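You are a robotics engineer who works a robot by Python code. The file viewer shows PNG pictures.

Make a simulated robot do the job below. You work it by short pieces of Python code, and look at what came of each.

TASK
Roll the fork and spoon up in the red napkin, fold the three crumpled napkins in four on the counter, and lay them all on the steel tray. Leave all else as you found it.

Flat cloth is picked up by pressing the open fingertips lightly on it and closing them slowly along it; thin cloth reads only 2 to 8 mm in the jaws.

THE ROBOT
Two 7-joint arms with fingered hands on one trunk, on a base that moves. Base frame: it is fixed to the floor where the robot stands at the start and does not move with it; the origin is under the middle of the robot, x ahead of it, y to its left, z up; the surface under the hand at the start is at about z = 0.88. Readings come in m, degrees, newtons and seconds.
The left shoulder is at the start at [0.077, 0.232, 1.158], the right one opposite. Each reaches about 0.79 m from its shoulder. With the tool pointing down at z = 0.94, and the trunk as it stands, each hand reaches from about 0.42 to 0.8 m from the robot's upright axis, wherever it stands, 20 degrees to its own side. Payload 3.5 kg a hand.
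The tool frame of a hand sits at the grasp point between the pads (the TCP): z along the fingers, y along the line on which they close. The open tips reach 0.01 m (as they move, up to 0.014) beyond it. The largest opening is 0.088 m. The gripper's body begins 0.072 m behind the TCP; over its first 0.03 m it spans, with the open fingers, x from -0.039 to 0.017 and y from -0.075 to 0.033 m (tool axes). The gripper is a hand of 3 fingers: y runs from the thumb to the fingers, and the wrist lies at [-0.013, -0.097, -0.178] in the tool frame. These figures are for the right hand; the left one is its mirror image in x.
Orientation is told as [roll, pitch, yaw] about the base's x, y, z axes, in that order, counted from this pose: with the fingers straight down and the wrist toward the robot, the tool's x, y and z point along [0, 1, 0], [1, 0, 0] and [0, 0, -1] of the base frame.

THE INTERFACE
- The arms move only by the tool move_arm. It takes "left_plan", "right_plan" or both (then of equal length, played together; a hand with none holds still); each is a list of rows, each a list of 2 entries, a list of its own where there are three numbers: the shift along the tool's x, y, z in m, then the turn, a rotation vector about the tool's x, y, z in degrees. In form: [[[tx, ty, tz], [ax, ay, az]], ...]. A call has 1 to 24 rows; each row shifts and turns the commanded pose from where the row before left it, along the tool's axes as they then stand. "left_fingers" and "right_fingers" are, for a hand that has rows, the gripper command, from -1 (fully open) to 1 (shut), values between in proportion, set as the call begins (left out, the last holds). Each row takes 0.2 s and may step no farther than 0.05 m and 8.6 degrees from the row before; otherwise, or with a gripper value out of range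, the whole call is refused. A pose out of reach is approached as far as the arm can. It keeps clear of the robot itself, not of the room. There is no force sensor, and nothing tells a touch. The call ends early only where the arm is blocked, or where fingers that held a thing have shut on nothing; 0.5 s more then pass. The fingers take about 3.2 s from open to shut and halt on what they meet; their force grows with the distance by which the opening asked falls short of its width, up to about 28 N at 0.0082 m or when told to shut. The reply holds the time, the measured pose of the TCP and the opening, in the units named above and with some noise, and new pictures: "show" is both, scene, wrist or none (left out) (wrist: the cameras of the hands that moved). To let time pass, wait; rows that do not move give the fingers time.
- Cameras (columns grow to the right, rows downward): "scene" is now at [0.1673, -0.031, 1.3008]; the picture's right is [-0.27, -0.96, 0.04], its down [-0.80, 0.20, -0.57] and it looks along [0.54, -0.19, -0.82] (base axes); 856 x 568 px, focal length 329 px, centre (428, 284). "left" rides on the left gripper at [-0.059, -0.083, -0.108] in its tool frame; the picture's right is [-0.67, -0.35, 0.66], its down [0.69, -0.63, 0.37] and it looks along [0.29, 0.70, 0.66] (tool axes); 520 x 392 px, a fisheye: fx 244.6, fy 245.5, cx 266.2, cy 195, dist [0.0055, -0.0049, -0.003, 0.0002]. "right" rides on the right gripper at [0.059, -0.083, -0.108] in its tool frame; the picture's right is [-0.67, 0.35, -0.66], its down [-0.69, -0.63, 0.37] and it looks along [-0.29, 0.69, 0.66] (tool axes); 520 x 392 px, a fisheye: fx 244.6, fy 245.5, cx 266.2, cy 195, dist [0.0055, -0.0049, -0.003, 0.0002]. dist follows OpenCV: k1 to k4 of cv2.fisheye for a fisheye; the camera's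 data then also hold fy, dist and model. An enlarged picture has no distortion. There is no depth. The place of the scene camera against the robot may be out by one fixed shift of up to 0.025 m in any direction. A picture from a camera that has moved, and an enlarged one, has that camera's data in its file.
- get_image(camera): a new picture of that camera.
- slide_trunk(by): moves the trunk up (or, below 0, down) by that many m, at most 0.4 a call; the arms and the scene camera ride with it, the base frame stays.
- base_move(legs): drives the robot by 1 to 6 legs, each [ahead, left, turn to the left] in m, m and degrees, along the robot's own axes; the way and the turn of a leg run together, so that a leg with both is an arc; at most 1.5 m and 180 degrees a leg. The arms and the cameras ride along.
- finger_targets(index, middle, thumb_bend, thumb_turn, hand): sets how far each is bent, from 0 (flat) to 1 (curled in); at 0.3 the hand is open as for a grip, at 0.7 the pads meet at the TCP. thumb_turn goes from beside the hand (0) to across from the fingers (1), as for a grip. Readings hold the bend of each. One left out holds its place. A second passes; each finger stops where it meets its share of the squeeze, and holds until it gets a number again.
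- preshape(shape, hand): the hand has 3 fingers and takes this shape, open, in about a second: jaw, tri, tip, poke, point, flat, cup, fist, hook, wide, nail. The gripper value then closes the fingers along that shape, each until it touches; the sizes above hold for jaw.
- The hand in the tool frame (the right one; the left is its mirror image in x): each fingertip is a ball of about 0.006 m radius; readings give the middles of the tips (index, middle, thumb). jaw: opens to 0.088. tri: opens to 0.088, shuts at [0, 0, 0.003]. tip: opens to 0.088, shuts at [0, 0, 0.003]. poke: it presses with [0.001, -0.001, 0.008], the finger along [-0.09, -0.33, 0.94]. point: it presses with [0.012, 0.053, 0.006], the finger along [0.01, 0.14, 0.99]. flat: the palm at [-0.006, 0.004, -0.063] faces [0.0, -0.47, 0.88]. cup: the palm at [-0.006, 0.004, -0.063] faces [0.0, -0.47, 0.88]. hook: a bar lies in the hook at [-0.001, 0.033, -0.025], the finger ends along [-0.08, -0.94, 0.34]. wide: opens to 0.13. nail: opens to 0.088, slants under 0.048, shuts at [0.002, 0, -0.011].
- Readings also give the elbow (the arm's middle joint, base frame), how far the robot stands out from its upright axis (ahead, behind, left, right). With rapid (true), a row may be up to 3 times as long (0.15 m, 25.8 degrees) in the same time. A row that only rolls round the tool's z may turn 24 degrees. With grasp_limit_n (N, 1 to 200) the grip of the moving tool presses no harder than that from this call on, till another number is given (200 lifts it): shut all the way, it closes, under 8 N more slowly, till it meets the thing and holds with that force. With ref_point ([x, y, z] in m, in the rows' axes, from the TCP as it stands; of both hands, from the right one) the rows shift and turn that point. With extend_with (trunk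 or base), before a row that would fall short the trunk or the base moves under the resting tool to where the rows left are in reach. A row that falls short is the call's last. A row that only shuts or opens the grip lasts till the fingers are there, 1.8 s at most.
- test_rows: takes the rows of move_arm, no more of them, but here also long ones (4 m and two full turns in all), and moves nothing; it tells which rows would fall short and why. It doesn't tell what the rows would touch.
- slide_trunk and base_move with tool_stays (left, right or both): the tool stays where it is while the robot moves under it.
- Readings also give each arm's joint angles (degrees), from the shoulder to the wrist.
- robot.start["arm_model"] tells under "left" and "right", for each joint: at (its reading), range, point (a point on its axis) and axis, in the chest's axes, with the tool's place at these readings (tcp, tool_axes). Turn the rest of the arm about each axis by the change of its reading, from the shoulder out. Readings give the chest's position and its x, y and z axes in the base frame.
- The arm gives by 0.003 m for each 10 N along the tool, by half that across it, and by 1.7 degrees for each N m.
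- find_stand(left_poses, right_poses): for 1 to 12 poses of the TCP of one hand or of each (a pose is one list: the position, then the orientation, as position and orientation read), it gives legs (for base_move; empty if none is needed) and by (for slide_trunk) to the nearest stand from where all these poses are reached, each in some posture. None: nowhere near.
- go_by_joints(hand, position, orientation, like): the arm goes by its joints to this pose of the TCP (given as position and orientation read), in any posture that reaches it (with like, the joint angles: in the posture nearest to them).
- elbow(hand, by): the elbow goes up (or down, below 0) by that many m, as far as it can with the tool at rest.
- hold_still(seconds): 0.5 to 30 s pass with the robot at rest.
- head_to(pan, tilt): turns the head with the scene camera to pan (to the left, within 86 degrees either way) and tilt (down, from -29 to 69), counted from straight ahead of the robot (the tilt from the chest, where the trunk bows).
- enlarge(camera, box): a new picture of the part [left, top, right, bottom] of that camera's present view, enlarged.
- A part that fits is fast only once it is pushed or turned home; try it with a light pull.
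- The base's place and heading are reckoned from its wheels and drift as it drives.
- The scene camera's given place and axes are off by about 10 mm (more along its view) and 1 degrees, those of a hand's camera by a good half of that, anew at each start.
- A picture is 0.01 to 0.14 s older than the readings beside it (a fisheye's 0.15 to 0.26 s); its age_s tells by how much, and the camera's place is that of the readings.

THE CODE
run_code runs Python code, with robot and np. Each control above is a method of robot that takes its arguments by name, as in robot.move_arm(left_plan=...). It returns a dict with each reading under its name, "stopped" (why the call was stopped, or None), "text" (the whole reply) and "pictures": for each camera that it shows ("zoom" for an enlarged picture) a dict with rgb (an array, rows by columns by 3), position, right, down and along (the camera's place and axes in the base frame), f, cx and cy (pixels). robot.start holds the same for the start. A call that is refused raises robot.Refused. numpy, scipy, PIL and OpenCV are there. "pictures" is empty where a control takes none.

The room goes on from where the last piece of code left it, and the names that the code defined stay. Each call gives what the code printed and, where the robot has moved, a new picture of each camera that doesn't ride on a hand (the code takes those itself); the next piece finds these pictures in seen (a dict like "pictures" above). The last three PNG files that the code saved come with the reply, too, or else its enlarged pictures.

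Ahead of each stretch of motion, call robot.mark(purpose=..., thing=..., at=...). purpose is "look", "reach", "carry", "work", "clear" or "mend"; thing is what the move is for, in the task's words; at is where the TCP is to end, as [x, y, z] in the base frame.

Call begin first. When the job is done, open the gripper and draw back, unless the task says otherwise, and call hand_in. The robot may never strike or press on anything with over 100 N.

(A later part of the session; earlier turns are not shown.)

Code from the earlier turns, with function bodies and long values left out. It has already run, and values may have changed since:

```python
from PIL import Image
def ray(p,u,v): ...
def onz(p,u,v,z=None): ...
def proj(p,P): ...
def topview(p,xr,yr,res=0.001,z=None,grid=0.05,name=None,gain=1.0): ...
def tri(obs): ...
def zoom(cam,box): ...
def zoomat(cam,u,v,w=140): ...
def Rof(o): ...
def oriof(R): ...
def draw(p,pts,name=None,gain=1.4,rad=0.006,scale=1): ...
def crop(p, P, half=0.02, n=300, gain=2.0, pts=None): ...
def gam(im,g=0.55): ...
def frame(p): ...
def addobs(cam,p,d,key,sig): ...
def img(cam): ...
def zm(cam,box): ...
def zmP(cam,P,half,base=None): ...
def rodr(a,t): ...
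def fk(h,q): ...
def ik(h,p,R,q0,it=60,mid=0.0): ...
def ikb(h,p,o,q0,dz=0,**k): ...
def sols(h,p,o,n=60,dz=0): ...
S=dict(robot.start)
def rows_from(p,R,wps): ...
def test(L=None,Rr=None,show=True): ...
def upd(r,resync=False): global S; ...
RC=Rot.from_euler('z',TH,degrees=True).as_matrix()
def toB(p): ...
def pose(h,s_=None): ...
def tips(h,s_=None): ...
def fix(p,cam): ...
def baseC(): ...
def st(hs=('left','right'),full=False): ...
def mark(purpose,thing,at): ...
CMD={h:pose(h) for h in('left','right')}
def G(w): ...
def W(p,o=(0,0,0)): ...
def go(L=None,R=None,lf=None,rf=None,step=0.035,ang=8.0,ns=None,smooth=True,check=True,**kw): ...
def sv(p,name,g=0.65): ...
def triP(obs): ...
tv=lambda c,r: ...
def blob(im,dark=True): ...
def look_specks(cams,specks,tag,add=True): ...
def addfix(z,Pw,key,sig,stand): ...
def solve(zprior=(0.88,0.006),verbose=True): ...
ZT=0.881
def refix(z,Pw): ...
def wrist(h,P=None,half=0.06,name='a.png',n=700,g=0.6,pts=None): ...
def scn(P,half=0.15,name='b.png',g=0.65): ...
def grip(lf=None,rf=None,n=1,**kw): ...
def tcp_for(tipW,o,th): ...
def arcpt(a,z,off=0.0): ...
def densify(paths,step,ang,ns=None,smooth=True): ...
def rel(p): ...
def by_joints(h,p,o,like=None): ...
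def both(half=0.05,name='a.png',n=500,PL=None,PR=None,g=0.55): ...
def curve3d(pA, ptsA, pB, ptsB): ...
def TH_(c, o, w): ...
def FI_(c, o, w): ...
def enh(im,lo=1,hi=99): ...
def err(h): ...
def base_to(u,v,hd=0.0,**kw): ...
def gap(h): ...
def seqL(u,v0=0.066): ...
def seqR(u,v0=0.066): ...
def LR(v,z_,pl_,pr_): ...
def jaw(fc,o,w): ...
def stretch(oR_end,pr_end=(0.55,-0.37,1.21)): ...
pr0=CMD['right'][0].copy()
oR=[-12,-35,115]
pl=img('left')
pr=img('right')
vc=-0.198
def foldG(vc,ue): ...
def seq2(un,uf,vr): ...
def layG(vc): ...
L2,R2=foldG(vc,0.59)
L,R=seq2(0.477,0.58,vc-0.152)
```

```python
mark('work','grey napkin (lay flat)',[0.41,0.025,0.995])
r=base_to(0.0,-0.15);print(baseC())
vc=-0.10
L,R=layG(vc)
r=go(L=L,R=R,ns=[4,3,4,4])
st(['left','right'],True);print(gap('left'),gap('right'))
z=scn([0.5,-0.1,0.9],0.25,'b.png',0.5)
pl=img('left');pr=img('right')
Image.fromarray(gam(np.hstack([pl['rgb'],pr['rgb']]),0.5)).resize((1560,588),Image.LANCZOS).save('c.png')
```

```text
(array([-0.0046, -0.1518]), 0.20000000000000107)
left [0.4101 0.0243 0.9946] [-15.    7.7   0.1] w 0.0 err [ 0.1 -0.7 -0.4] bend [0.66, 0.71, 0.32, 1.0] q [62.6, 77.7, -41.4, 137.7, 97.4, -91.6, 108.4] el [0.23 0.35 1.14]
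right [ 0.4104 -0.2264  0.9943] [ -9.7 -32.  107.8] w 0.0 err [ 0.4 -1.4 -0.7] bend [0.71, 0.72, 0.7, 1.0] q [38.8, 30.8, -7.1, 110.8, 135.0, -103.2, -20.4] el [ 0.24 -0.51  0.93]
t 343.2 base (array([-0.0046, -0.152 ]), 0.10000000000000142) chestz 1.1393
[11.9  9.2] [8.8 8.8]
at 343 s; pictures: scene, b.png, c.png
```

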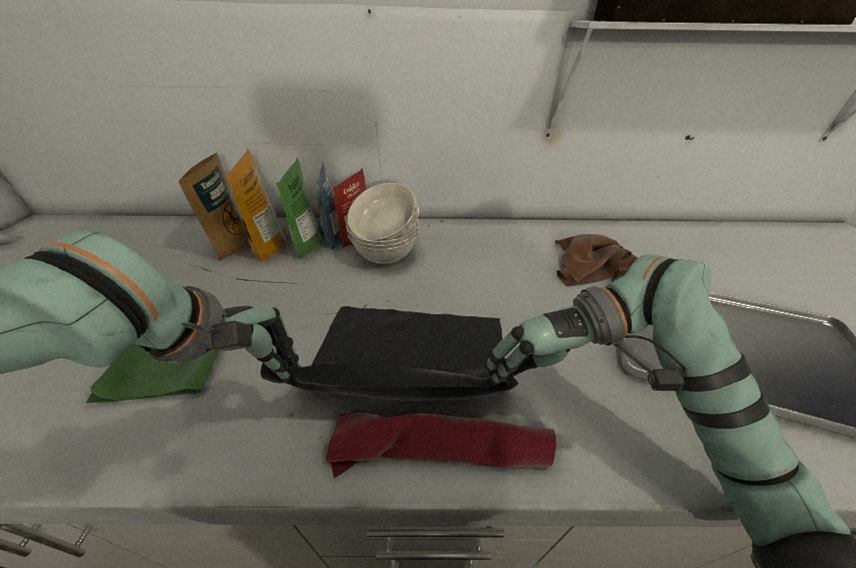

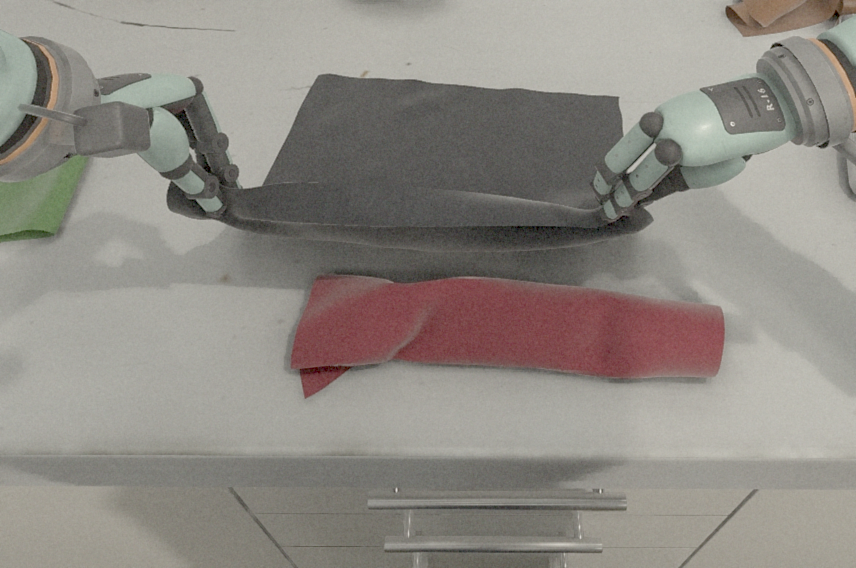

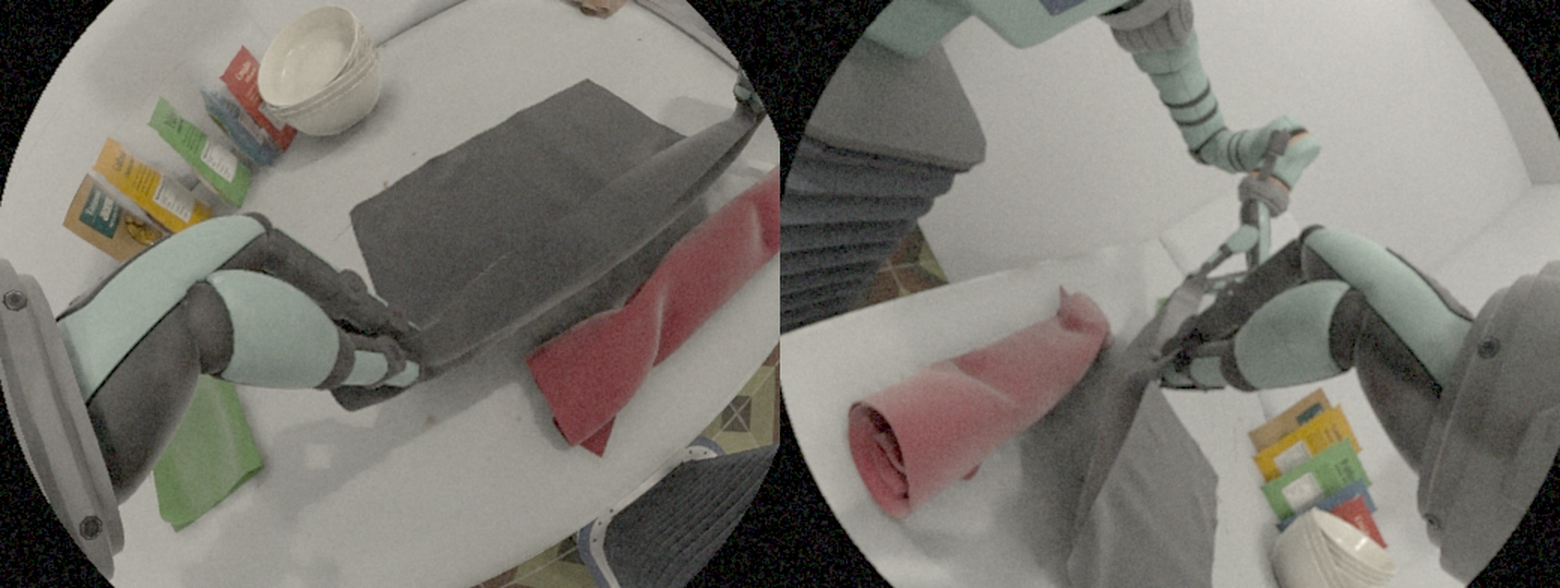

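```python
DL=onz(z,318,74,ZT+0.002);DR=onz(z,619,97,ZT+0.002);print(DL,DR,np.linalg.norm(DL-DR))
print(onz(pl,349/1.5,212/1.5,ZT+.002),onz(pl,588/1.5,79/1.5,ZT+.002))
print(onz(z,265,180,ZT+.002),onz(z,622,140,ZT+.002))
def elbow_circle(h,p,Rm):
    sg=1 if h=='left' else -1
    wr=p+Rm@np.array([0.013*sg,-0.097,-0.178]);b=baseC()[0];sh=np.array([b[0]+0.077,b[1]+0.232*sg,1.158])
    d=np.linalg.norm(wr-sh);ax=(wr-sh)/d;a=(0.312**2-0.287**2+d*d)/(2*d);rr=np.sqrt(max(0.312**2-a*a,0));c=sh+a*ax
    dn=np.array([0,0,-1.])-ax*(-ax[2]);dn/=np.linalg.norm(dn);out=np.cross(dn,ax)*(-sg)
    if out[1]*sg<0: out=-out
    return c,rr,dn,out
def swivel(h):
    c,rr,dn,out=elbow_circle(h,*pose(h));e=RC.T@S[h+'_elbow']-c;return np.degrees(np.arctan2(e@out,e@dn))
sw=swivel('right');print(sw)
for P_ in foldG(vc,0.60)[1]:
    c,rr,dn,out=elbow_circle('right',*P_);print([(c+rr*(np.cos(np.radians(a))*dn+np.sin(np.radians(a))*out)).round(2) for a in (sw,sw+20)])
ql,qr=both(0.05,'a.png',600,g=0.42)
scn(pose('right')[0],0.07,'b.png',0.42);
```

```text
[0.6441 0.0261 0.883 ] [ 0.6186 -0.2793  0.883 ] 0.3064029239409755
[0.6375 0.0255 0.883 ] [ 0.6113 -0.2763  0.883 ]
[0.5111 0.0429 0.883 ] [ 0.5631 -0.2734  0.883 ]
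31.802280598520873
[array([ 0.28, -0.49,  0.96]), array([ 0.29, -0.55,  1.  ])]
[array([ 0.34, -0.45,  1.01]), array([ 0.34, -0.48,  1.04])]
[array([ 0.38, -0.38,  1.09]), array([ 0.38, -0.38,  1.09])]
at 343 s; pictures: a.png, b.png
```

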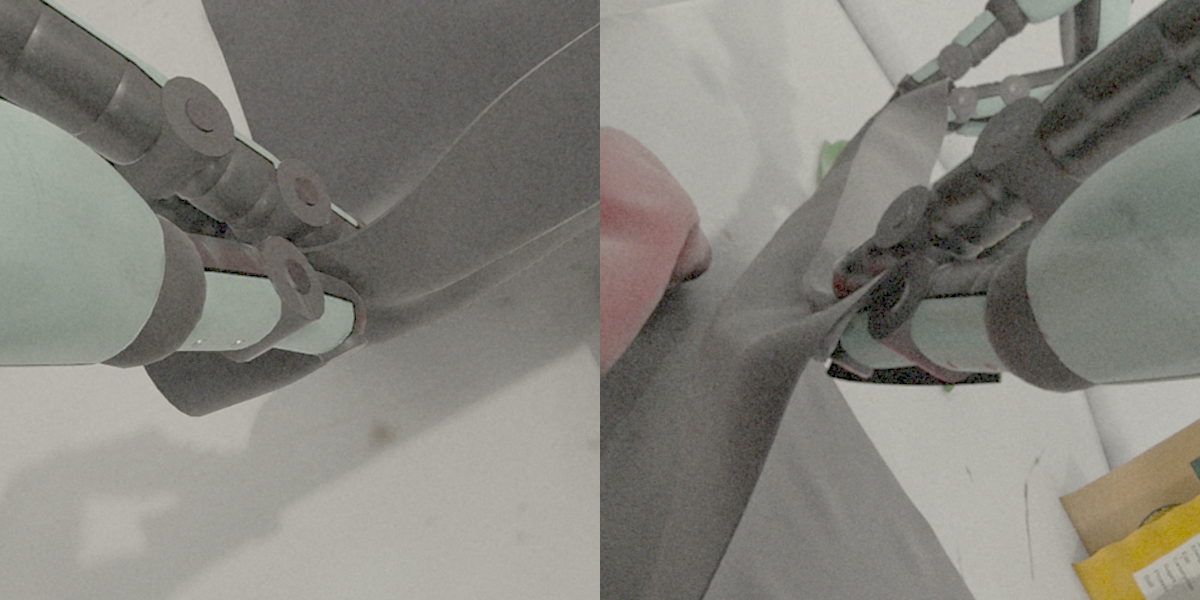

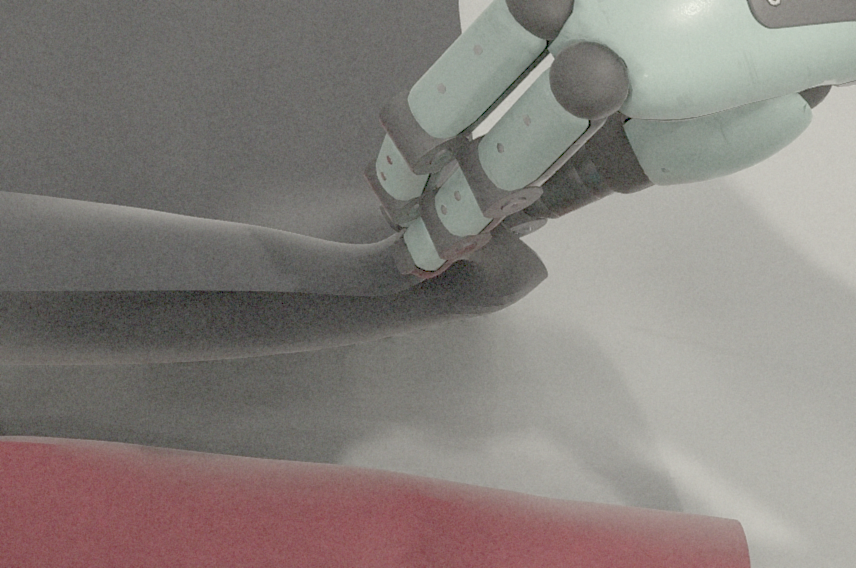

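```python
eL_,eR_=err('left'),err('right')
def foldG2():
    PL=np.array([0.614,-0.002]);PR=np.array([0.598,-0.2505])
    fold=[(-0.135,0.99,18),(-0.05,0.96,26),(0,0.905,32)];oRs=[[-5,-30,100],[5,-27,92],[10,-26,85]]
    ud=np.array([0.996,-0.086])
    return [W(np.r_[PL+d*ud,z_]-eL_,[-18,p,-5]) for d,z_,p in fold],[W(np.r_[PR+d*ud,z_]-eR_,o_) for (d,z_,p),o_ in zip(fold,oRs)]
L,R=foldG2()
if test(L,R):
    mark('work','grey napkin (first fold)',[0.614,-0.002,0.905])
    r=upd(robot.elbow(hand='right',by=0.07));st(['right'],True)
    r=go(L=L,R=R,ns=[4,4,4])
    st(['left','right'],True);print(gap('left'),gap('right'))
    z=scn([0.55,-0.12,0.89],0.22,'b.png',0.45)
    ql,qr=both(0.06,'c.png',600,g=0.42)
```

```text
ok
right [ 0.4103 -0.2267  0.9942] [ -9.7 -32.  107.7] w 0.0 err [ 0.3 -1.7 -0.8] bend [0.71, 0.72, 0.7, 1.0] q [44.1, 49.5, -23.6, 111.3, 139.7, -78.4, -37.4] el [ 0.25 -0.58  0.99]
t 344.2 base (array([-0.0046, -0.152 ]), 0.10000000000000142) chestz 1.1383
left [ 0.6143 -0.0021  0.9054] [-17.8  32.   -4.8] w 0.0 err [ 0.4 -0.8  0. ] bend [0.66, 0.7, 0.32, 1.0] q [78.3, 36.3, -50.7, 53.0, 111.4, -99.9, 63.7] el [0.36 0.17 1.09]
right [ 0.5978 -0.2507  0.905 ] [  9.9 -26.   85.1] w 0.0 err [ 0.1 -1.6 -0.7] bend [0.71, 0.72, 0.7, 1.0] q [67.2, 31.7, -33.4, 44.9, 144.3, -96.3, -44.6] el [ 0.34 -0.47  1.03]
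t 347.3 base (array([-0.0046, -0.152 ]), 0.10000000000000142) chestz 1.1399
[11.5  8.5] [8.6 8.3]
at 347 s; pictures: scene, b.png, c.png
```

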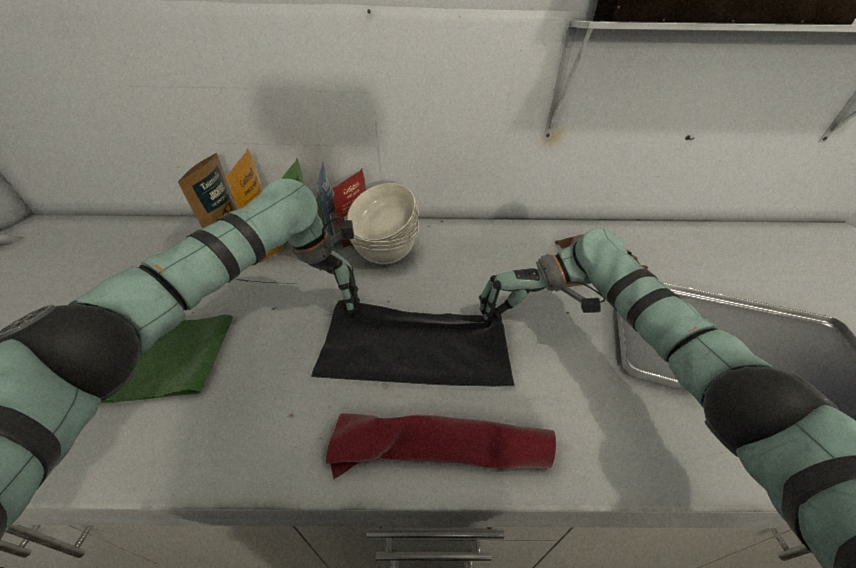

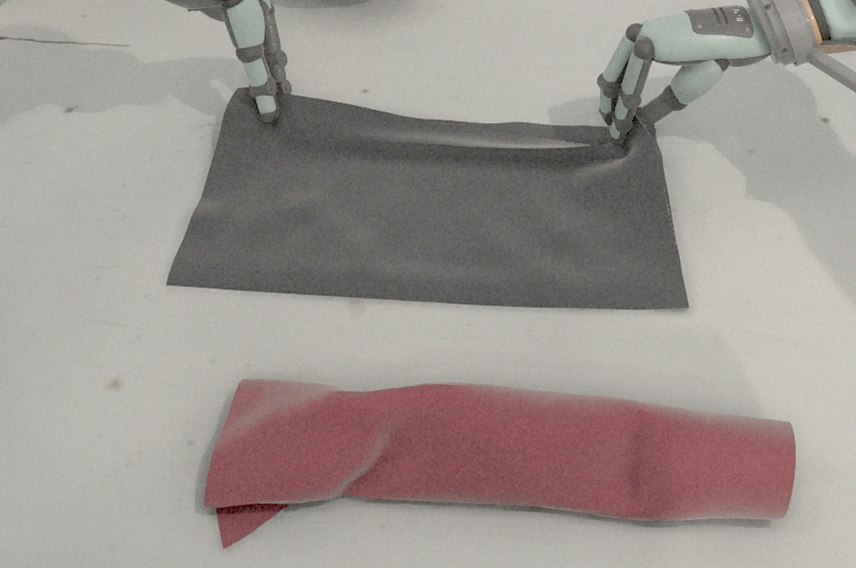

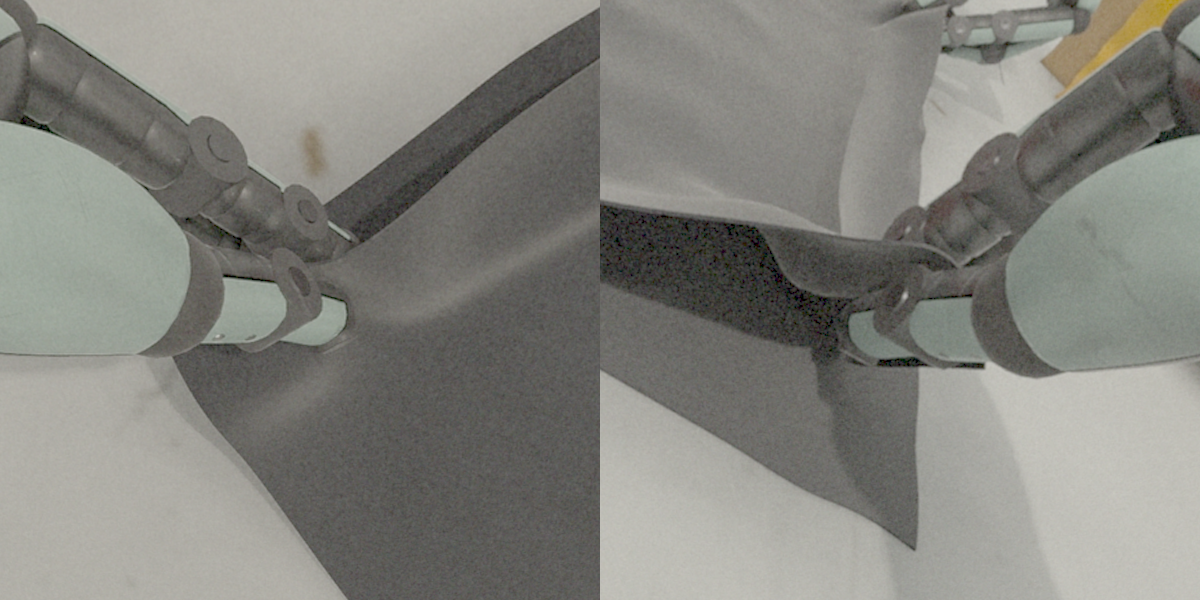

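```python
mark('clear','grey napkin',[0.63,-0.01,0.96])
pL=CMD['left'][0].copy();pR=CMD['right'][0].copy()
L=[W(pL+[0.004,0.001,0.002],[-18,32,-5]),W(pL+[0.028,0.02,0.008],[-20,24,-5]),W(pL+[0.025,0.01,0.06],[-10,10,-25])]
R=[W(pR+[0.0,-0.004,0.002],[10,-26,85]),W(pR+[0.003,-0.045,0.004],[8,-24,85]),W(pR+[-0.02,-0.06,0.055],[3,-12,88])]
print(test(L,R))
r=go(L=L,R=R,lf=G(0.018),rf=G(0.018),ns=[4,3,3])
z=scn([0.55,-0.12,0.89],0.22,'b.png',0.45)
topview(z,(0.42,0.68),(-0.32,0.08),0.0005,z=0.885,name='c.png',gain=2);
pl=img('left');pr=img('right')
Image.fromarray(gam(np.hstack([pl['rgb'],pr['rgb']]),0.5)).resize((1560,588),Image.LANCZOS).save('a.png')
```

```text
ok
True
at 351 s; pictures: scene, b.png, c.png, a.png
```

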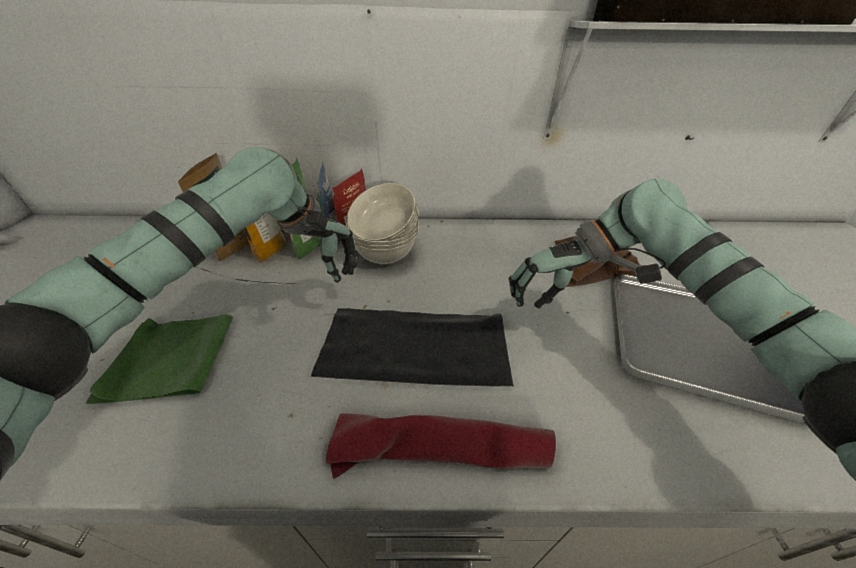

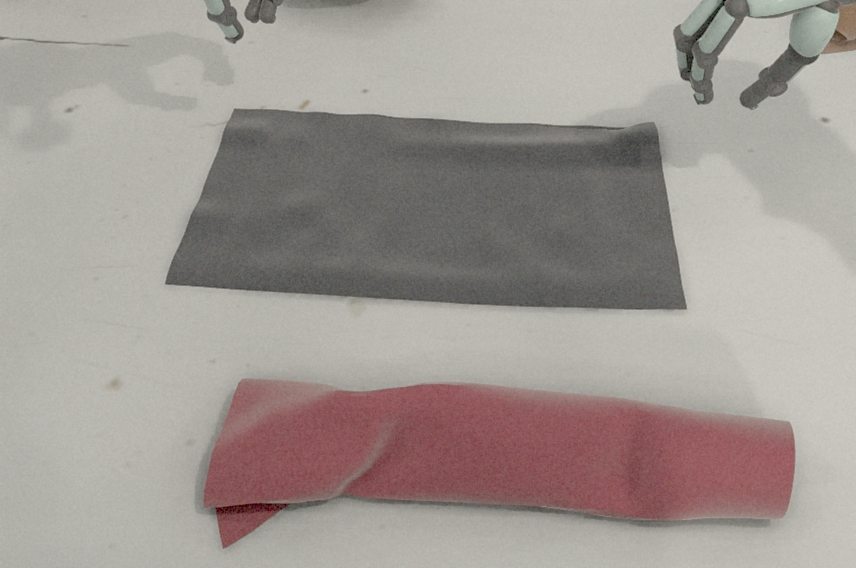

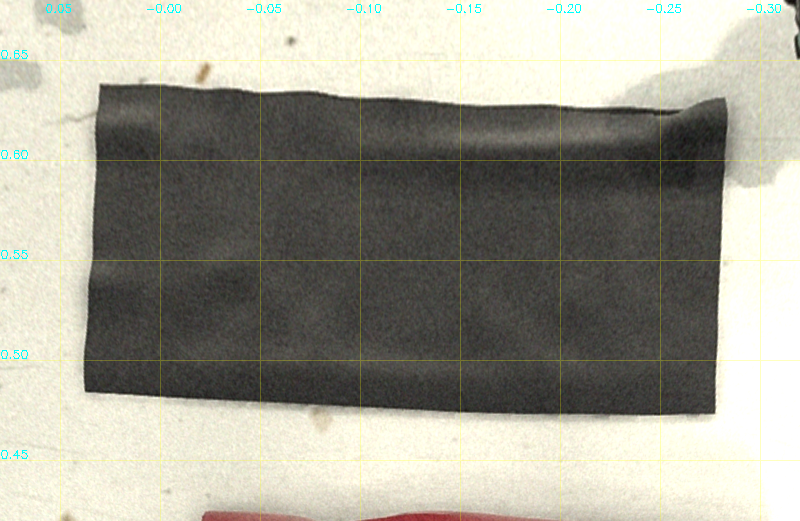

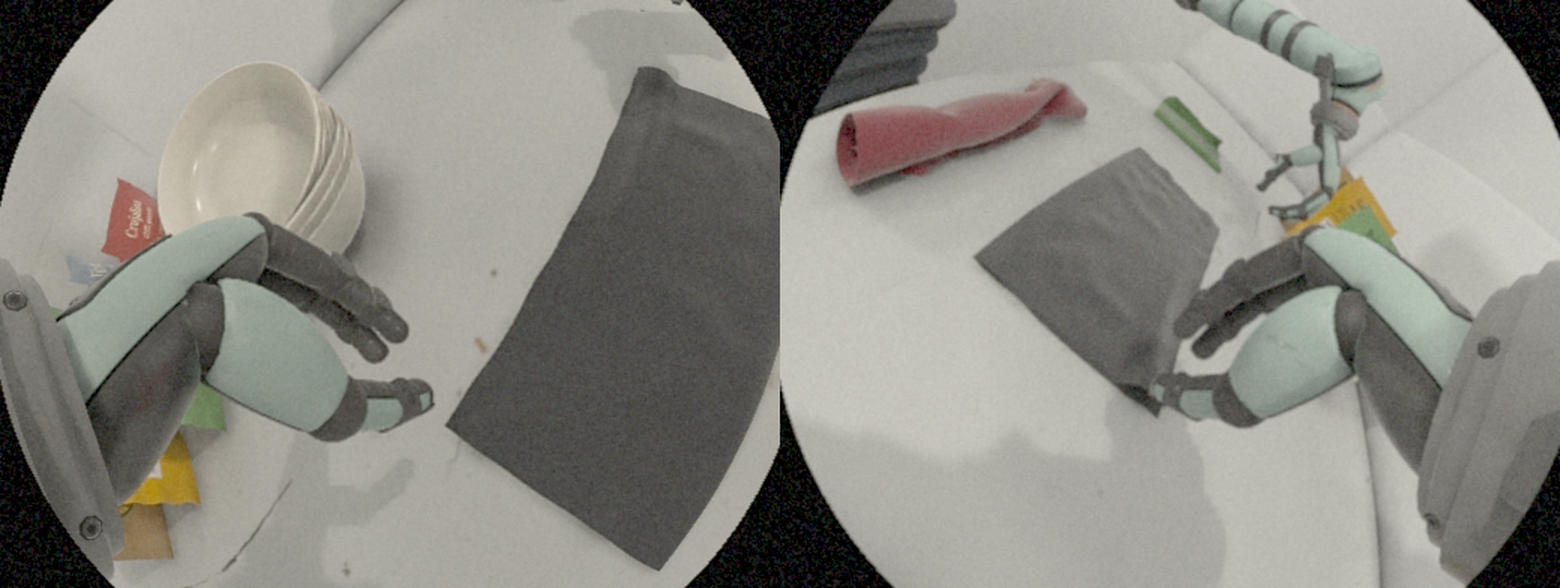

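```python
print(tri([(z,686,308),(pr,(975-780)/1.5,257/1.5)]),tri([(z,166,284),(pl,660/1.5,570/1.5)]),tri([(z,234,109),(pl,445/1.5,425/1.5)]))
def seq3(db,yl=-90,rl=0,pr_=26):
    d=np.array([db[0],db[1],0])
    L=[W(np.array(p)-d,o) for p,o in (([0.61,-0.13,0.96],[-5,5,-60]),([0.593,-0.262,0.92],[rl,0,yl]),([0.593,-0.262,0.889],[rl,4,yl]),([0.599,-0.155,0.968],[0,-7,-90]),([0.607,0.002,0.905],[0,-22,-90]),([0.61,0.09,0.905],[0,0,-90]))]
    R=[W(np.array(p)-d,o) for p,o in (([0.52,-0.30,0.96],[0,-5,90]),([0.49,-0.259,0.92],[0,0,90]),([0.49,-0.259,0.889],[0,-4,90]),([0.495,-0.155,0.968],[0,9,90]),([0.502,0.0,0.905],[0,pr_,90]),([0.504,0.065,0.905],[0,0,90]))]
    return L,R
for db in ((0,0),(0.015,-0.03),(0.02,-0.05)):
    print(db);test(*seq3(db))
test(*seq3((0,0),-80,6))
```

```text
(array([ 0.471 , -0.2781,  0.8859]), array([0.0025, 0.0025])) (array([0.4827, 0.0362, 0.8872]), array([0.0004, 0.0004])) (array([0.6327, 0.0285, 0.8892]), array([0.0004, 0.0004]))
(0, 0)
left hand would fall short: row 3 (row 3: the arm is stretched; short by 0.021 m and 3.0 degrees; another posture of the arm reaches the last pose; with extend_with the robot looks for a place from which the rows are in reach)
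(0.015, -0.03)
right hand would fall short: row 5 (row 5: the arm would meet the robot's body; short by 0.005 m and 1.0 degrees; another posture of the arm reaches the last pose; with extend_with the robot looks for a place from which the rows are in reach)
(0.02, -0.05)
right hand would fall short: row 5, 6 (row 5: the arm would meet the robot's body; short by 0.017 m and 2.0 degrees; the last pose is in reach with the trunk moved by -0.15 m; with extend_with the robot looks for a place from which the rows are in reach)
ok
at 351 s; pictures: scene
```

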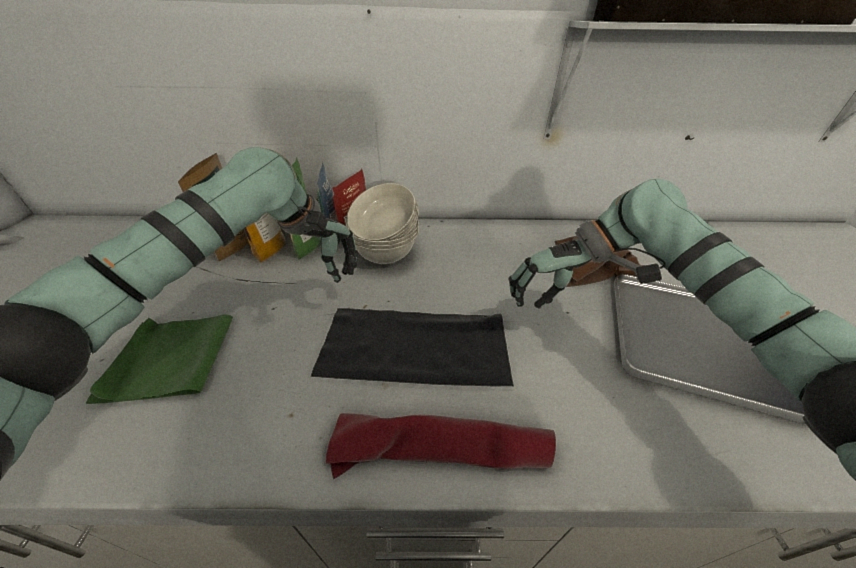

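```python
mark('reach','grey napkin (right end)',[0.591,-0.26,0.89])
L=[W([0.61,-0.13,0.96],[-3,5,-58]),W([0.591,-0.261,0.918],[6,2,-80])]
R=[W([0.52,-0.30,0.955],[0,-5,90]),W([0.491,-0.259,0.915],[0,-2,90])]
r=go(L=L,R=R,lf=G(0.039),rf=G(0.038),ns=[5,5])
st(['left','right'],True);print(tips('left'),tips('right'))
ql,qr=both(0.07,'c.png',600,PL=[0.591,-0.26,0.89],PR=[0.49,-0.26,0.89],g=0.42)
```

```text
left [ 0.5913 -0.2629  0.9177] [  6.3   2.  -80.1] w 0.0376 err [ 0.3 -1.9 -0.3] bend [0.52, 0.52, 0.54, 1.0] q [83.6, 8.2, -46.0, 49.2, 93.8, -78.0, -13.2] el [0.36 0.03 1.07]
right [ 0.4912 -0.2608  0.9145] [ 0.2 -1.9 89.8] w 0.0366 err [ 0.2 -1.8 -0.5] bend [0.52, 0.53, 0.54, 1.0] q [59.4, 49.5, -41.2, 96.9, 120.1, -86.4, -16.0] el [ 0.3  -0.56  1.04]
t 354.3 base (array([-0.0046, -0.152 ]), 0.10000000000000142) chestz 1.1399
[[ 0.5915 -0.289   0.9133]
 [ 0.6051 -0.2863  0.9143]
 [ 0.5874 -0.2365  0.9158]] [[ 0.4863 -0.2354  0.9114]
 [ 0.5001 -0.2358  0.9111]
 [ 0.4913 -0.2872  0.9125]]
at 354 s; pictures: scene, c.png
```

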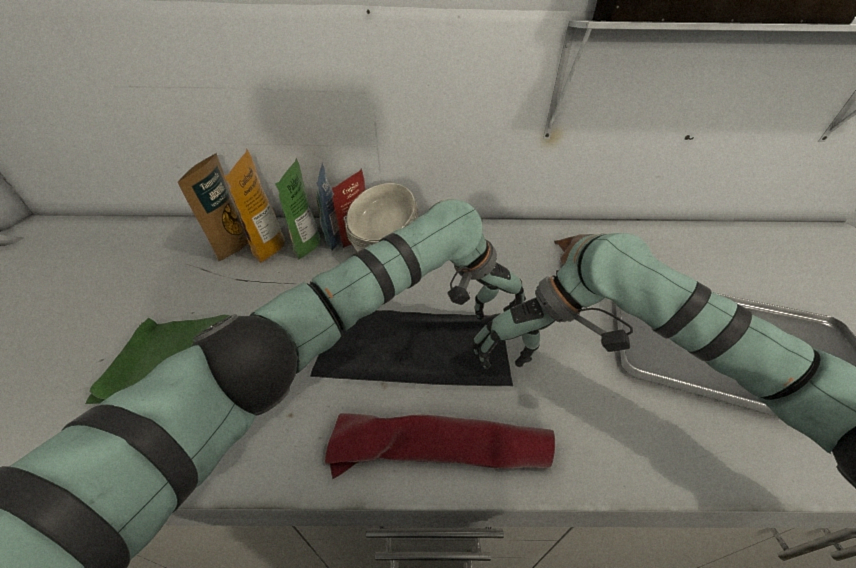

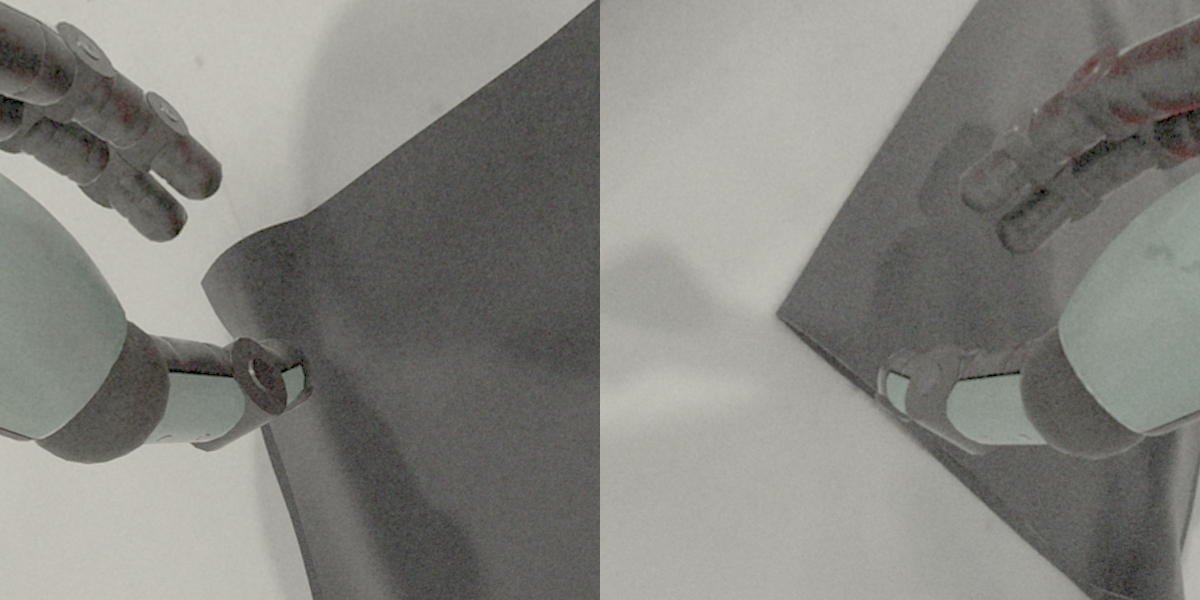

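```python
print([onz(ql,*a,0.886)[:2] for a in [(203,285),(305,215),(400,145),(500,75)]])
print([onz(qr,*a,0.883)[:2] for a in [(177,316),(250,378),(350,465),(485,590)]])
```

```text
[array([ 0.6213, -0.2824]), array([ 0.5833, -0.2799]), array([ 0.5541, -0.279 ]), array([ 0.5289, -0.2774])]
[array([ 0.4691, -0.2802]), array([ 0.4914, -0.2804]), array([ 0.526 , -0.2812]), array([ 0.5825, -0.2841])]
at 354 s; pictures: none, as the robot has not moved
```

```python
eL_,eR_=err('left'),err('right')
r=go(L=[W(np.array([0.589,-0.265,0.890])-eL_,[5,4,-80])],R=[W(np.array([0.491,-0.2615,0.890])-eR_,[0,-4,90])],ns=[4])
print(tips('left'),tips('right'))
r=go(L=[W(np.array([0.589,-0.250,0.8903])-eL_,[4,2,-82])],R=[W(np.array([0.491,-0.2465,0.8903])-eR_,[0,-2,90])],lf=1,rf=1,ns=[7],smooth=False,grasp_limit_n=15)
r=grip(lf=1,rf=1)
print(gap('left'),gap('right'))
ql,qr=both(0.06,'a.png',600,g=0.42)
mark('work','grey napkin (second fold)',[0.607,0.0,0.905])
r=go(L=[W(np.array([0.591,-0.228,0.95])-eL_,[2,0,-86])],R=[W(np.array([0.492,-0.226,0.95])-eR_,[0,0,90])],ns=[5])
print(gap('left'),gap('right'))
ql,qr=both(0.09,'c.png',600,g=0.42)
z=scn([0.55,-0.2,0.9],0.14,'b.png',0.45)
```

```text
[[ 0.5892 -0.2894  0.8871]
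 [ 0.6025 -0.2877  0.8874]
 [ 0.5848 -0.238   0.8909]] [[ 0.486  -0.2358  0.8896]
 [ 0.4998 -0.2361  0.8894]
 [ 0.491  -0.2876  0.8889]]
[ 6.5 11. ] [10.4 16. ]
[8.1 9.8] [ 8.3 12.9]
at 360 s; pictures: scene, a.png, c.png, b.png
```

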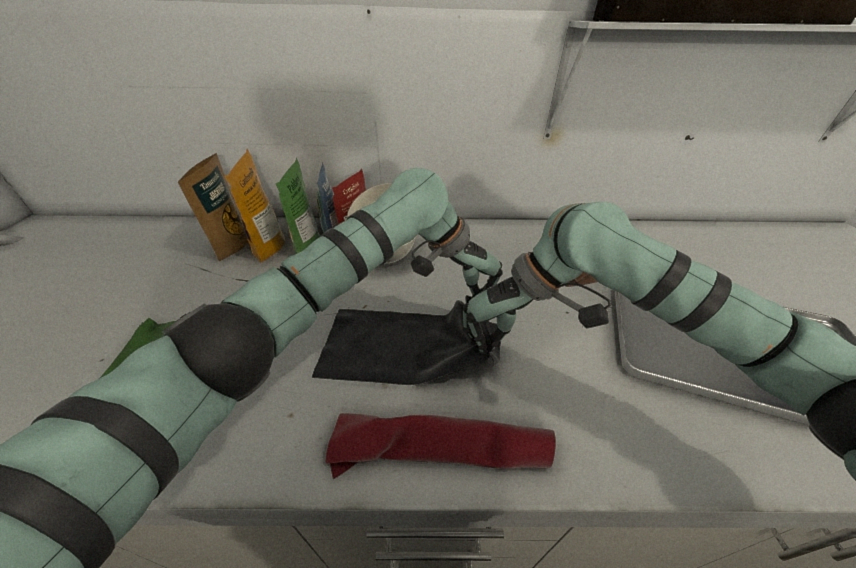

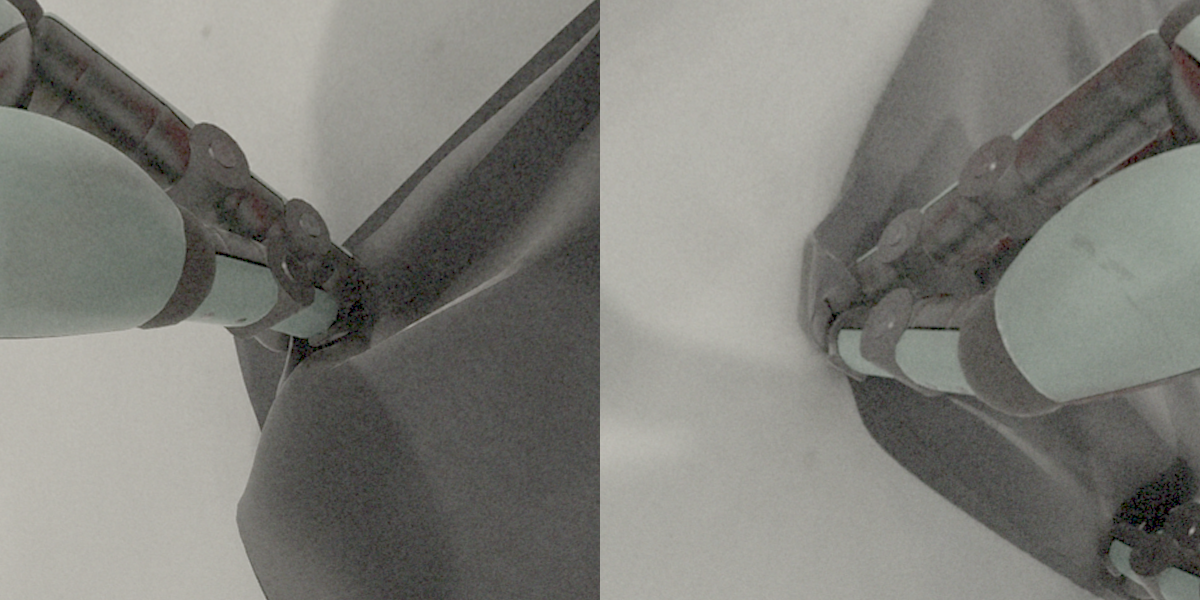

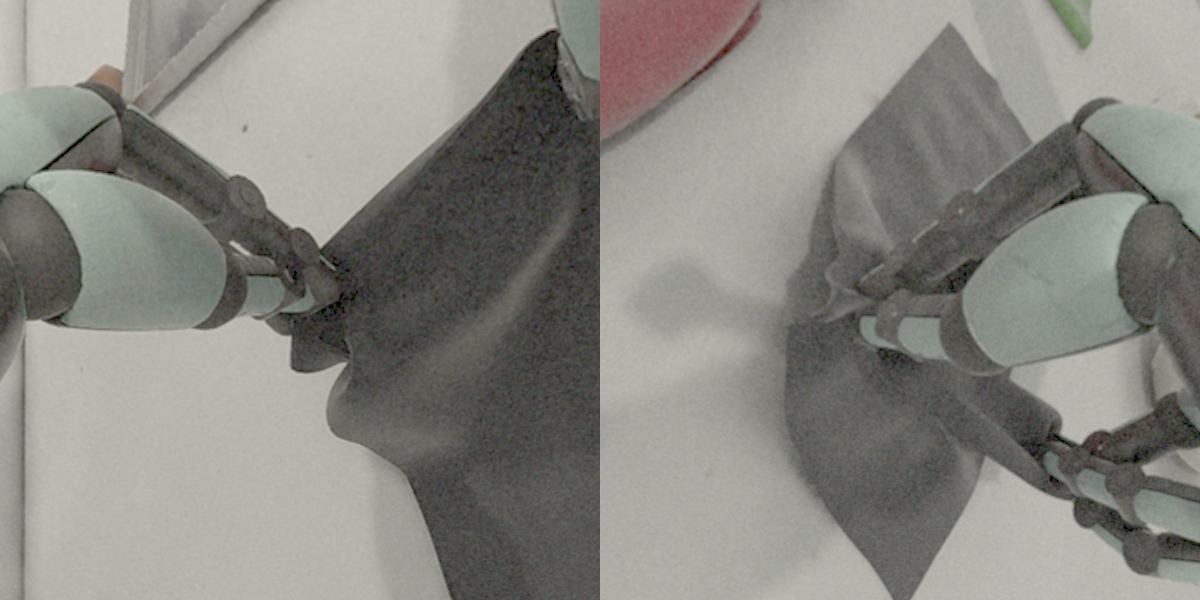

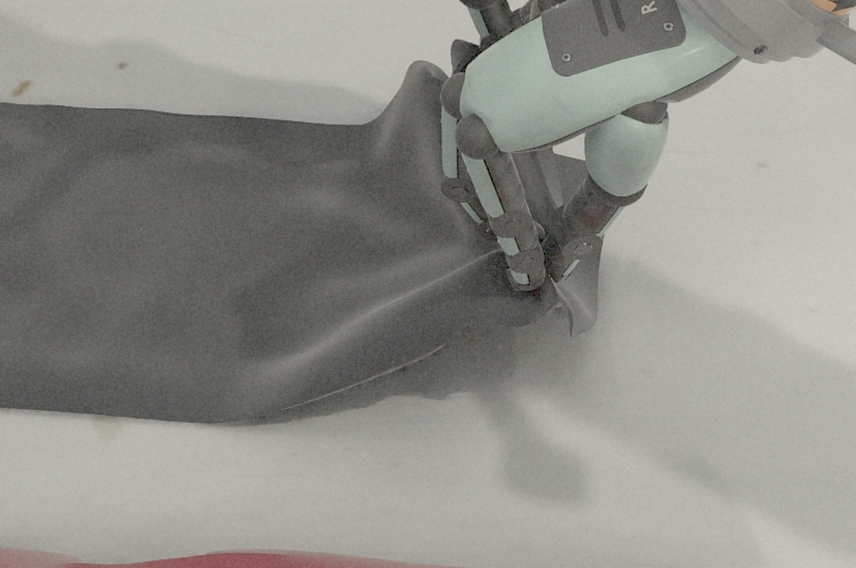

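```python
mark('mend','grey napkin (both layers)',[0.589,-0.262,0.889])
r=go(L=[W(np.array([0.589,-0.252,0.897])-eL_,[4,2,-82])],R=[W(np.array([0.491,-0.2485,0.897])-eR_,[0,-2,90])],ns=[5])
r=go(L=[W(np.array([0.589,-0.263,0.898])-eL_,[4,3,-81])],R=[W(np.array([0.491,-0.260,0.898])-eR_,[0,-3,90])],lf=G(0.041),rf=G(0.041),ns=[7],smooth=False)
print(tips('left'),tips('right'))
ql,qr=both(0.07,'c.png',700,PL=[0.591,-0.26,0.89],PR=[0.51,-0.26,0.89],g=0.4)
z=scn([0.55,-0.15,0.89],0.2,'b.png',0.45)
```

```text
[[ 0.5886 -0.2879  0.8933]
 [ 0.6029 -0.2871  0.8932]
 [ 0.5843 -0.2343  0.898 ]] [[ 0.4857 -0.2329  0.8965]
 [ 0.4999 -0.2325  0.8962]
 [ 0.4917 -0.2875  0.8943]]
at 364 s; pictures: scene, c.png, b.png
```

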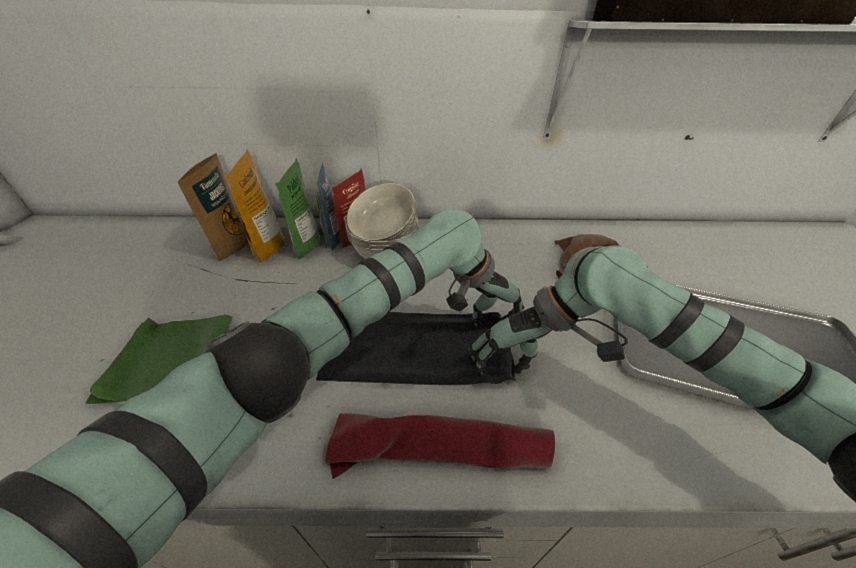

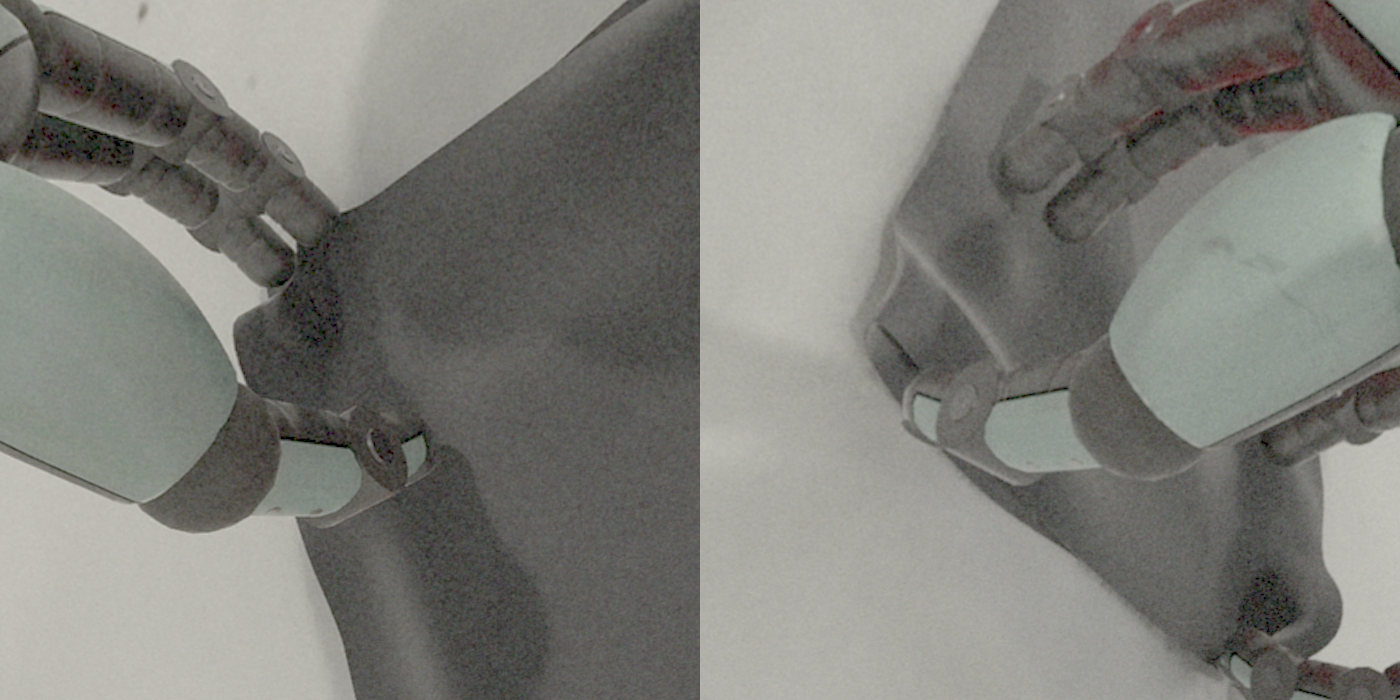

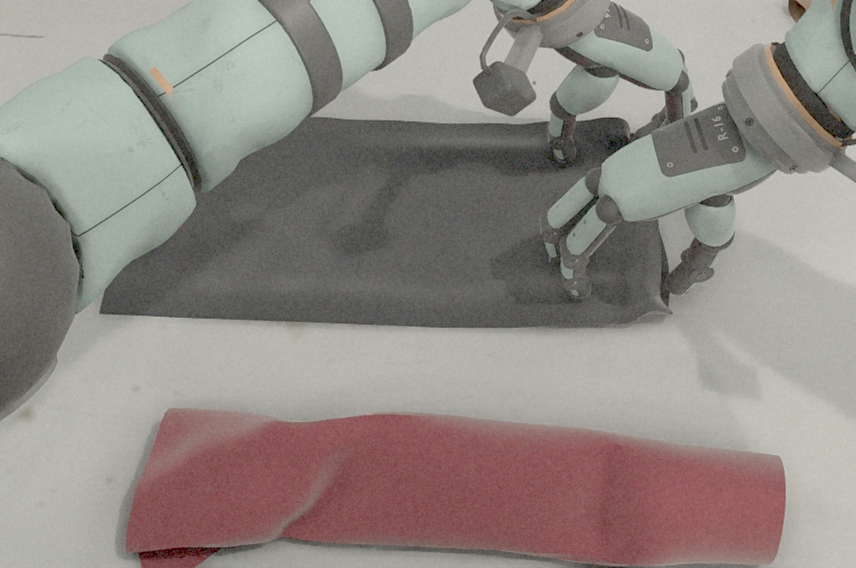

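```python
print([onz(ql,*a,0.884)[:2] for a in [(268,295),(345,212),(450,142),(560,60),(630,0)]])
print([onz(qr,*a,0.882)[:2] for a in [(168,350),(195,405),(245,455),(340,528),(440,615),(520,668)]])
print(onz(z,100,313,0.886),onz(z,672,314,0.886),err('left'),err('right'))
```

```text
[array([ 0.6128, -0.2885]), array([ 0.5845, -0.2922]), array([ 0.5559, -0.2882]), array([ 0.5311, -0.2863]), array([ 0.5169, -0.2865])]
[array([ 0.4788, -0.2815]), array([ 0.4881, -0.2869]), array([ 0.5016, -0.2888]), array([ 0.5285, -0.289 ]), array([ 0.563 , -0.2912]), array([ 0.5945, -0.2898])]
[0.4773 0.0258 0.886 ] [ 0.4828 -0.2828  0.886 ] [ 0.0004 -0.0012 -0.0005] [ 0.0003 -0.0016 -0.0007]
at 364 s; pictures: none, as the robot has not moved
```

```python
eL_,eR_=err('left'),err('right')
a=(W(np.array([0.588,-0.273,0.897])-eL_,[3,3,-82]),W(np.array([0.502,-0.270,0.897])-eR_,[0,-3,90]))
b=(W(np.array([0.588,-0.273,0.8875])-eL_,[3,3,-82]),W(np.array([0.502,-0.270,0.8875])-eR_,[0,-3,90]))
r=go(L=[a[0],b[0]],R=[a[1],b[1]],ns=[2,3])
print(tips('left'),tips('right'),err('left'),err('right'))
r=go(L=[W(np.array([0.588,-0.256,0.8883])-eL_,[2,2,-84])],R=[W(np.array([0.502,-0.253,0.8883])-eR_,[0,-2,90])],lf=1,rf=1,ns=[8],smooth=False,grasp_limit_n=15)
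r=grip(lf=1,rf=1)
print(gap('left'),gap('right'),err('left'),err('right'))
ql,qr=both(0.07,'a.png',700,g=0.4,PR=[0.52,-0.255,0.89])
```

```text
[[ 0.5884 -0.2998  0.8866]
 [ 0.6022 -0.2977  0.8861]
 [ 0.5833 -0.2456  0.8911]] [[ 0.4955 -0.2432  0.8893]
 [ 0.5097 -0.2429  0.8891]
 [ 0.5012 -0.2983  0.8877]] [ 0.0004 -0.0019  0.0029] [-0.0007 -0.0017  0.0026]
[ 7.3 12. ] [13.  15.3] [-0.0009 -0.0017  0.0019] [-0.0003 -0.0028  0.0026]
at 368 s; pictures: scene, a.png
```

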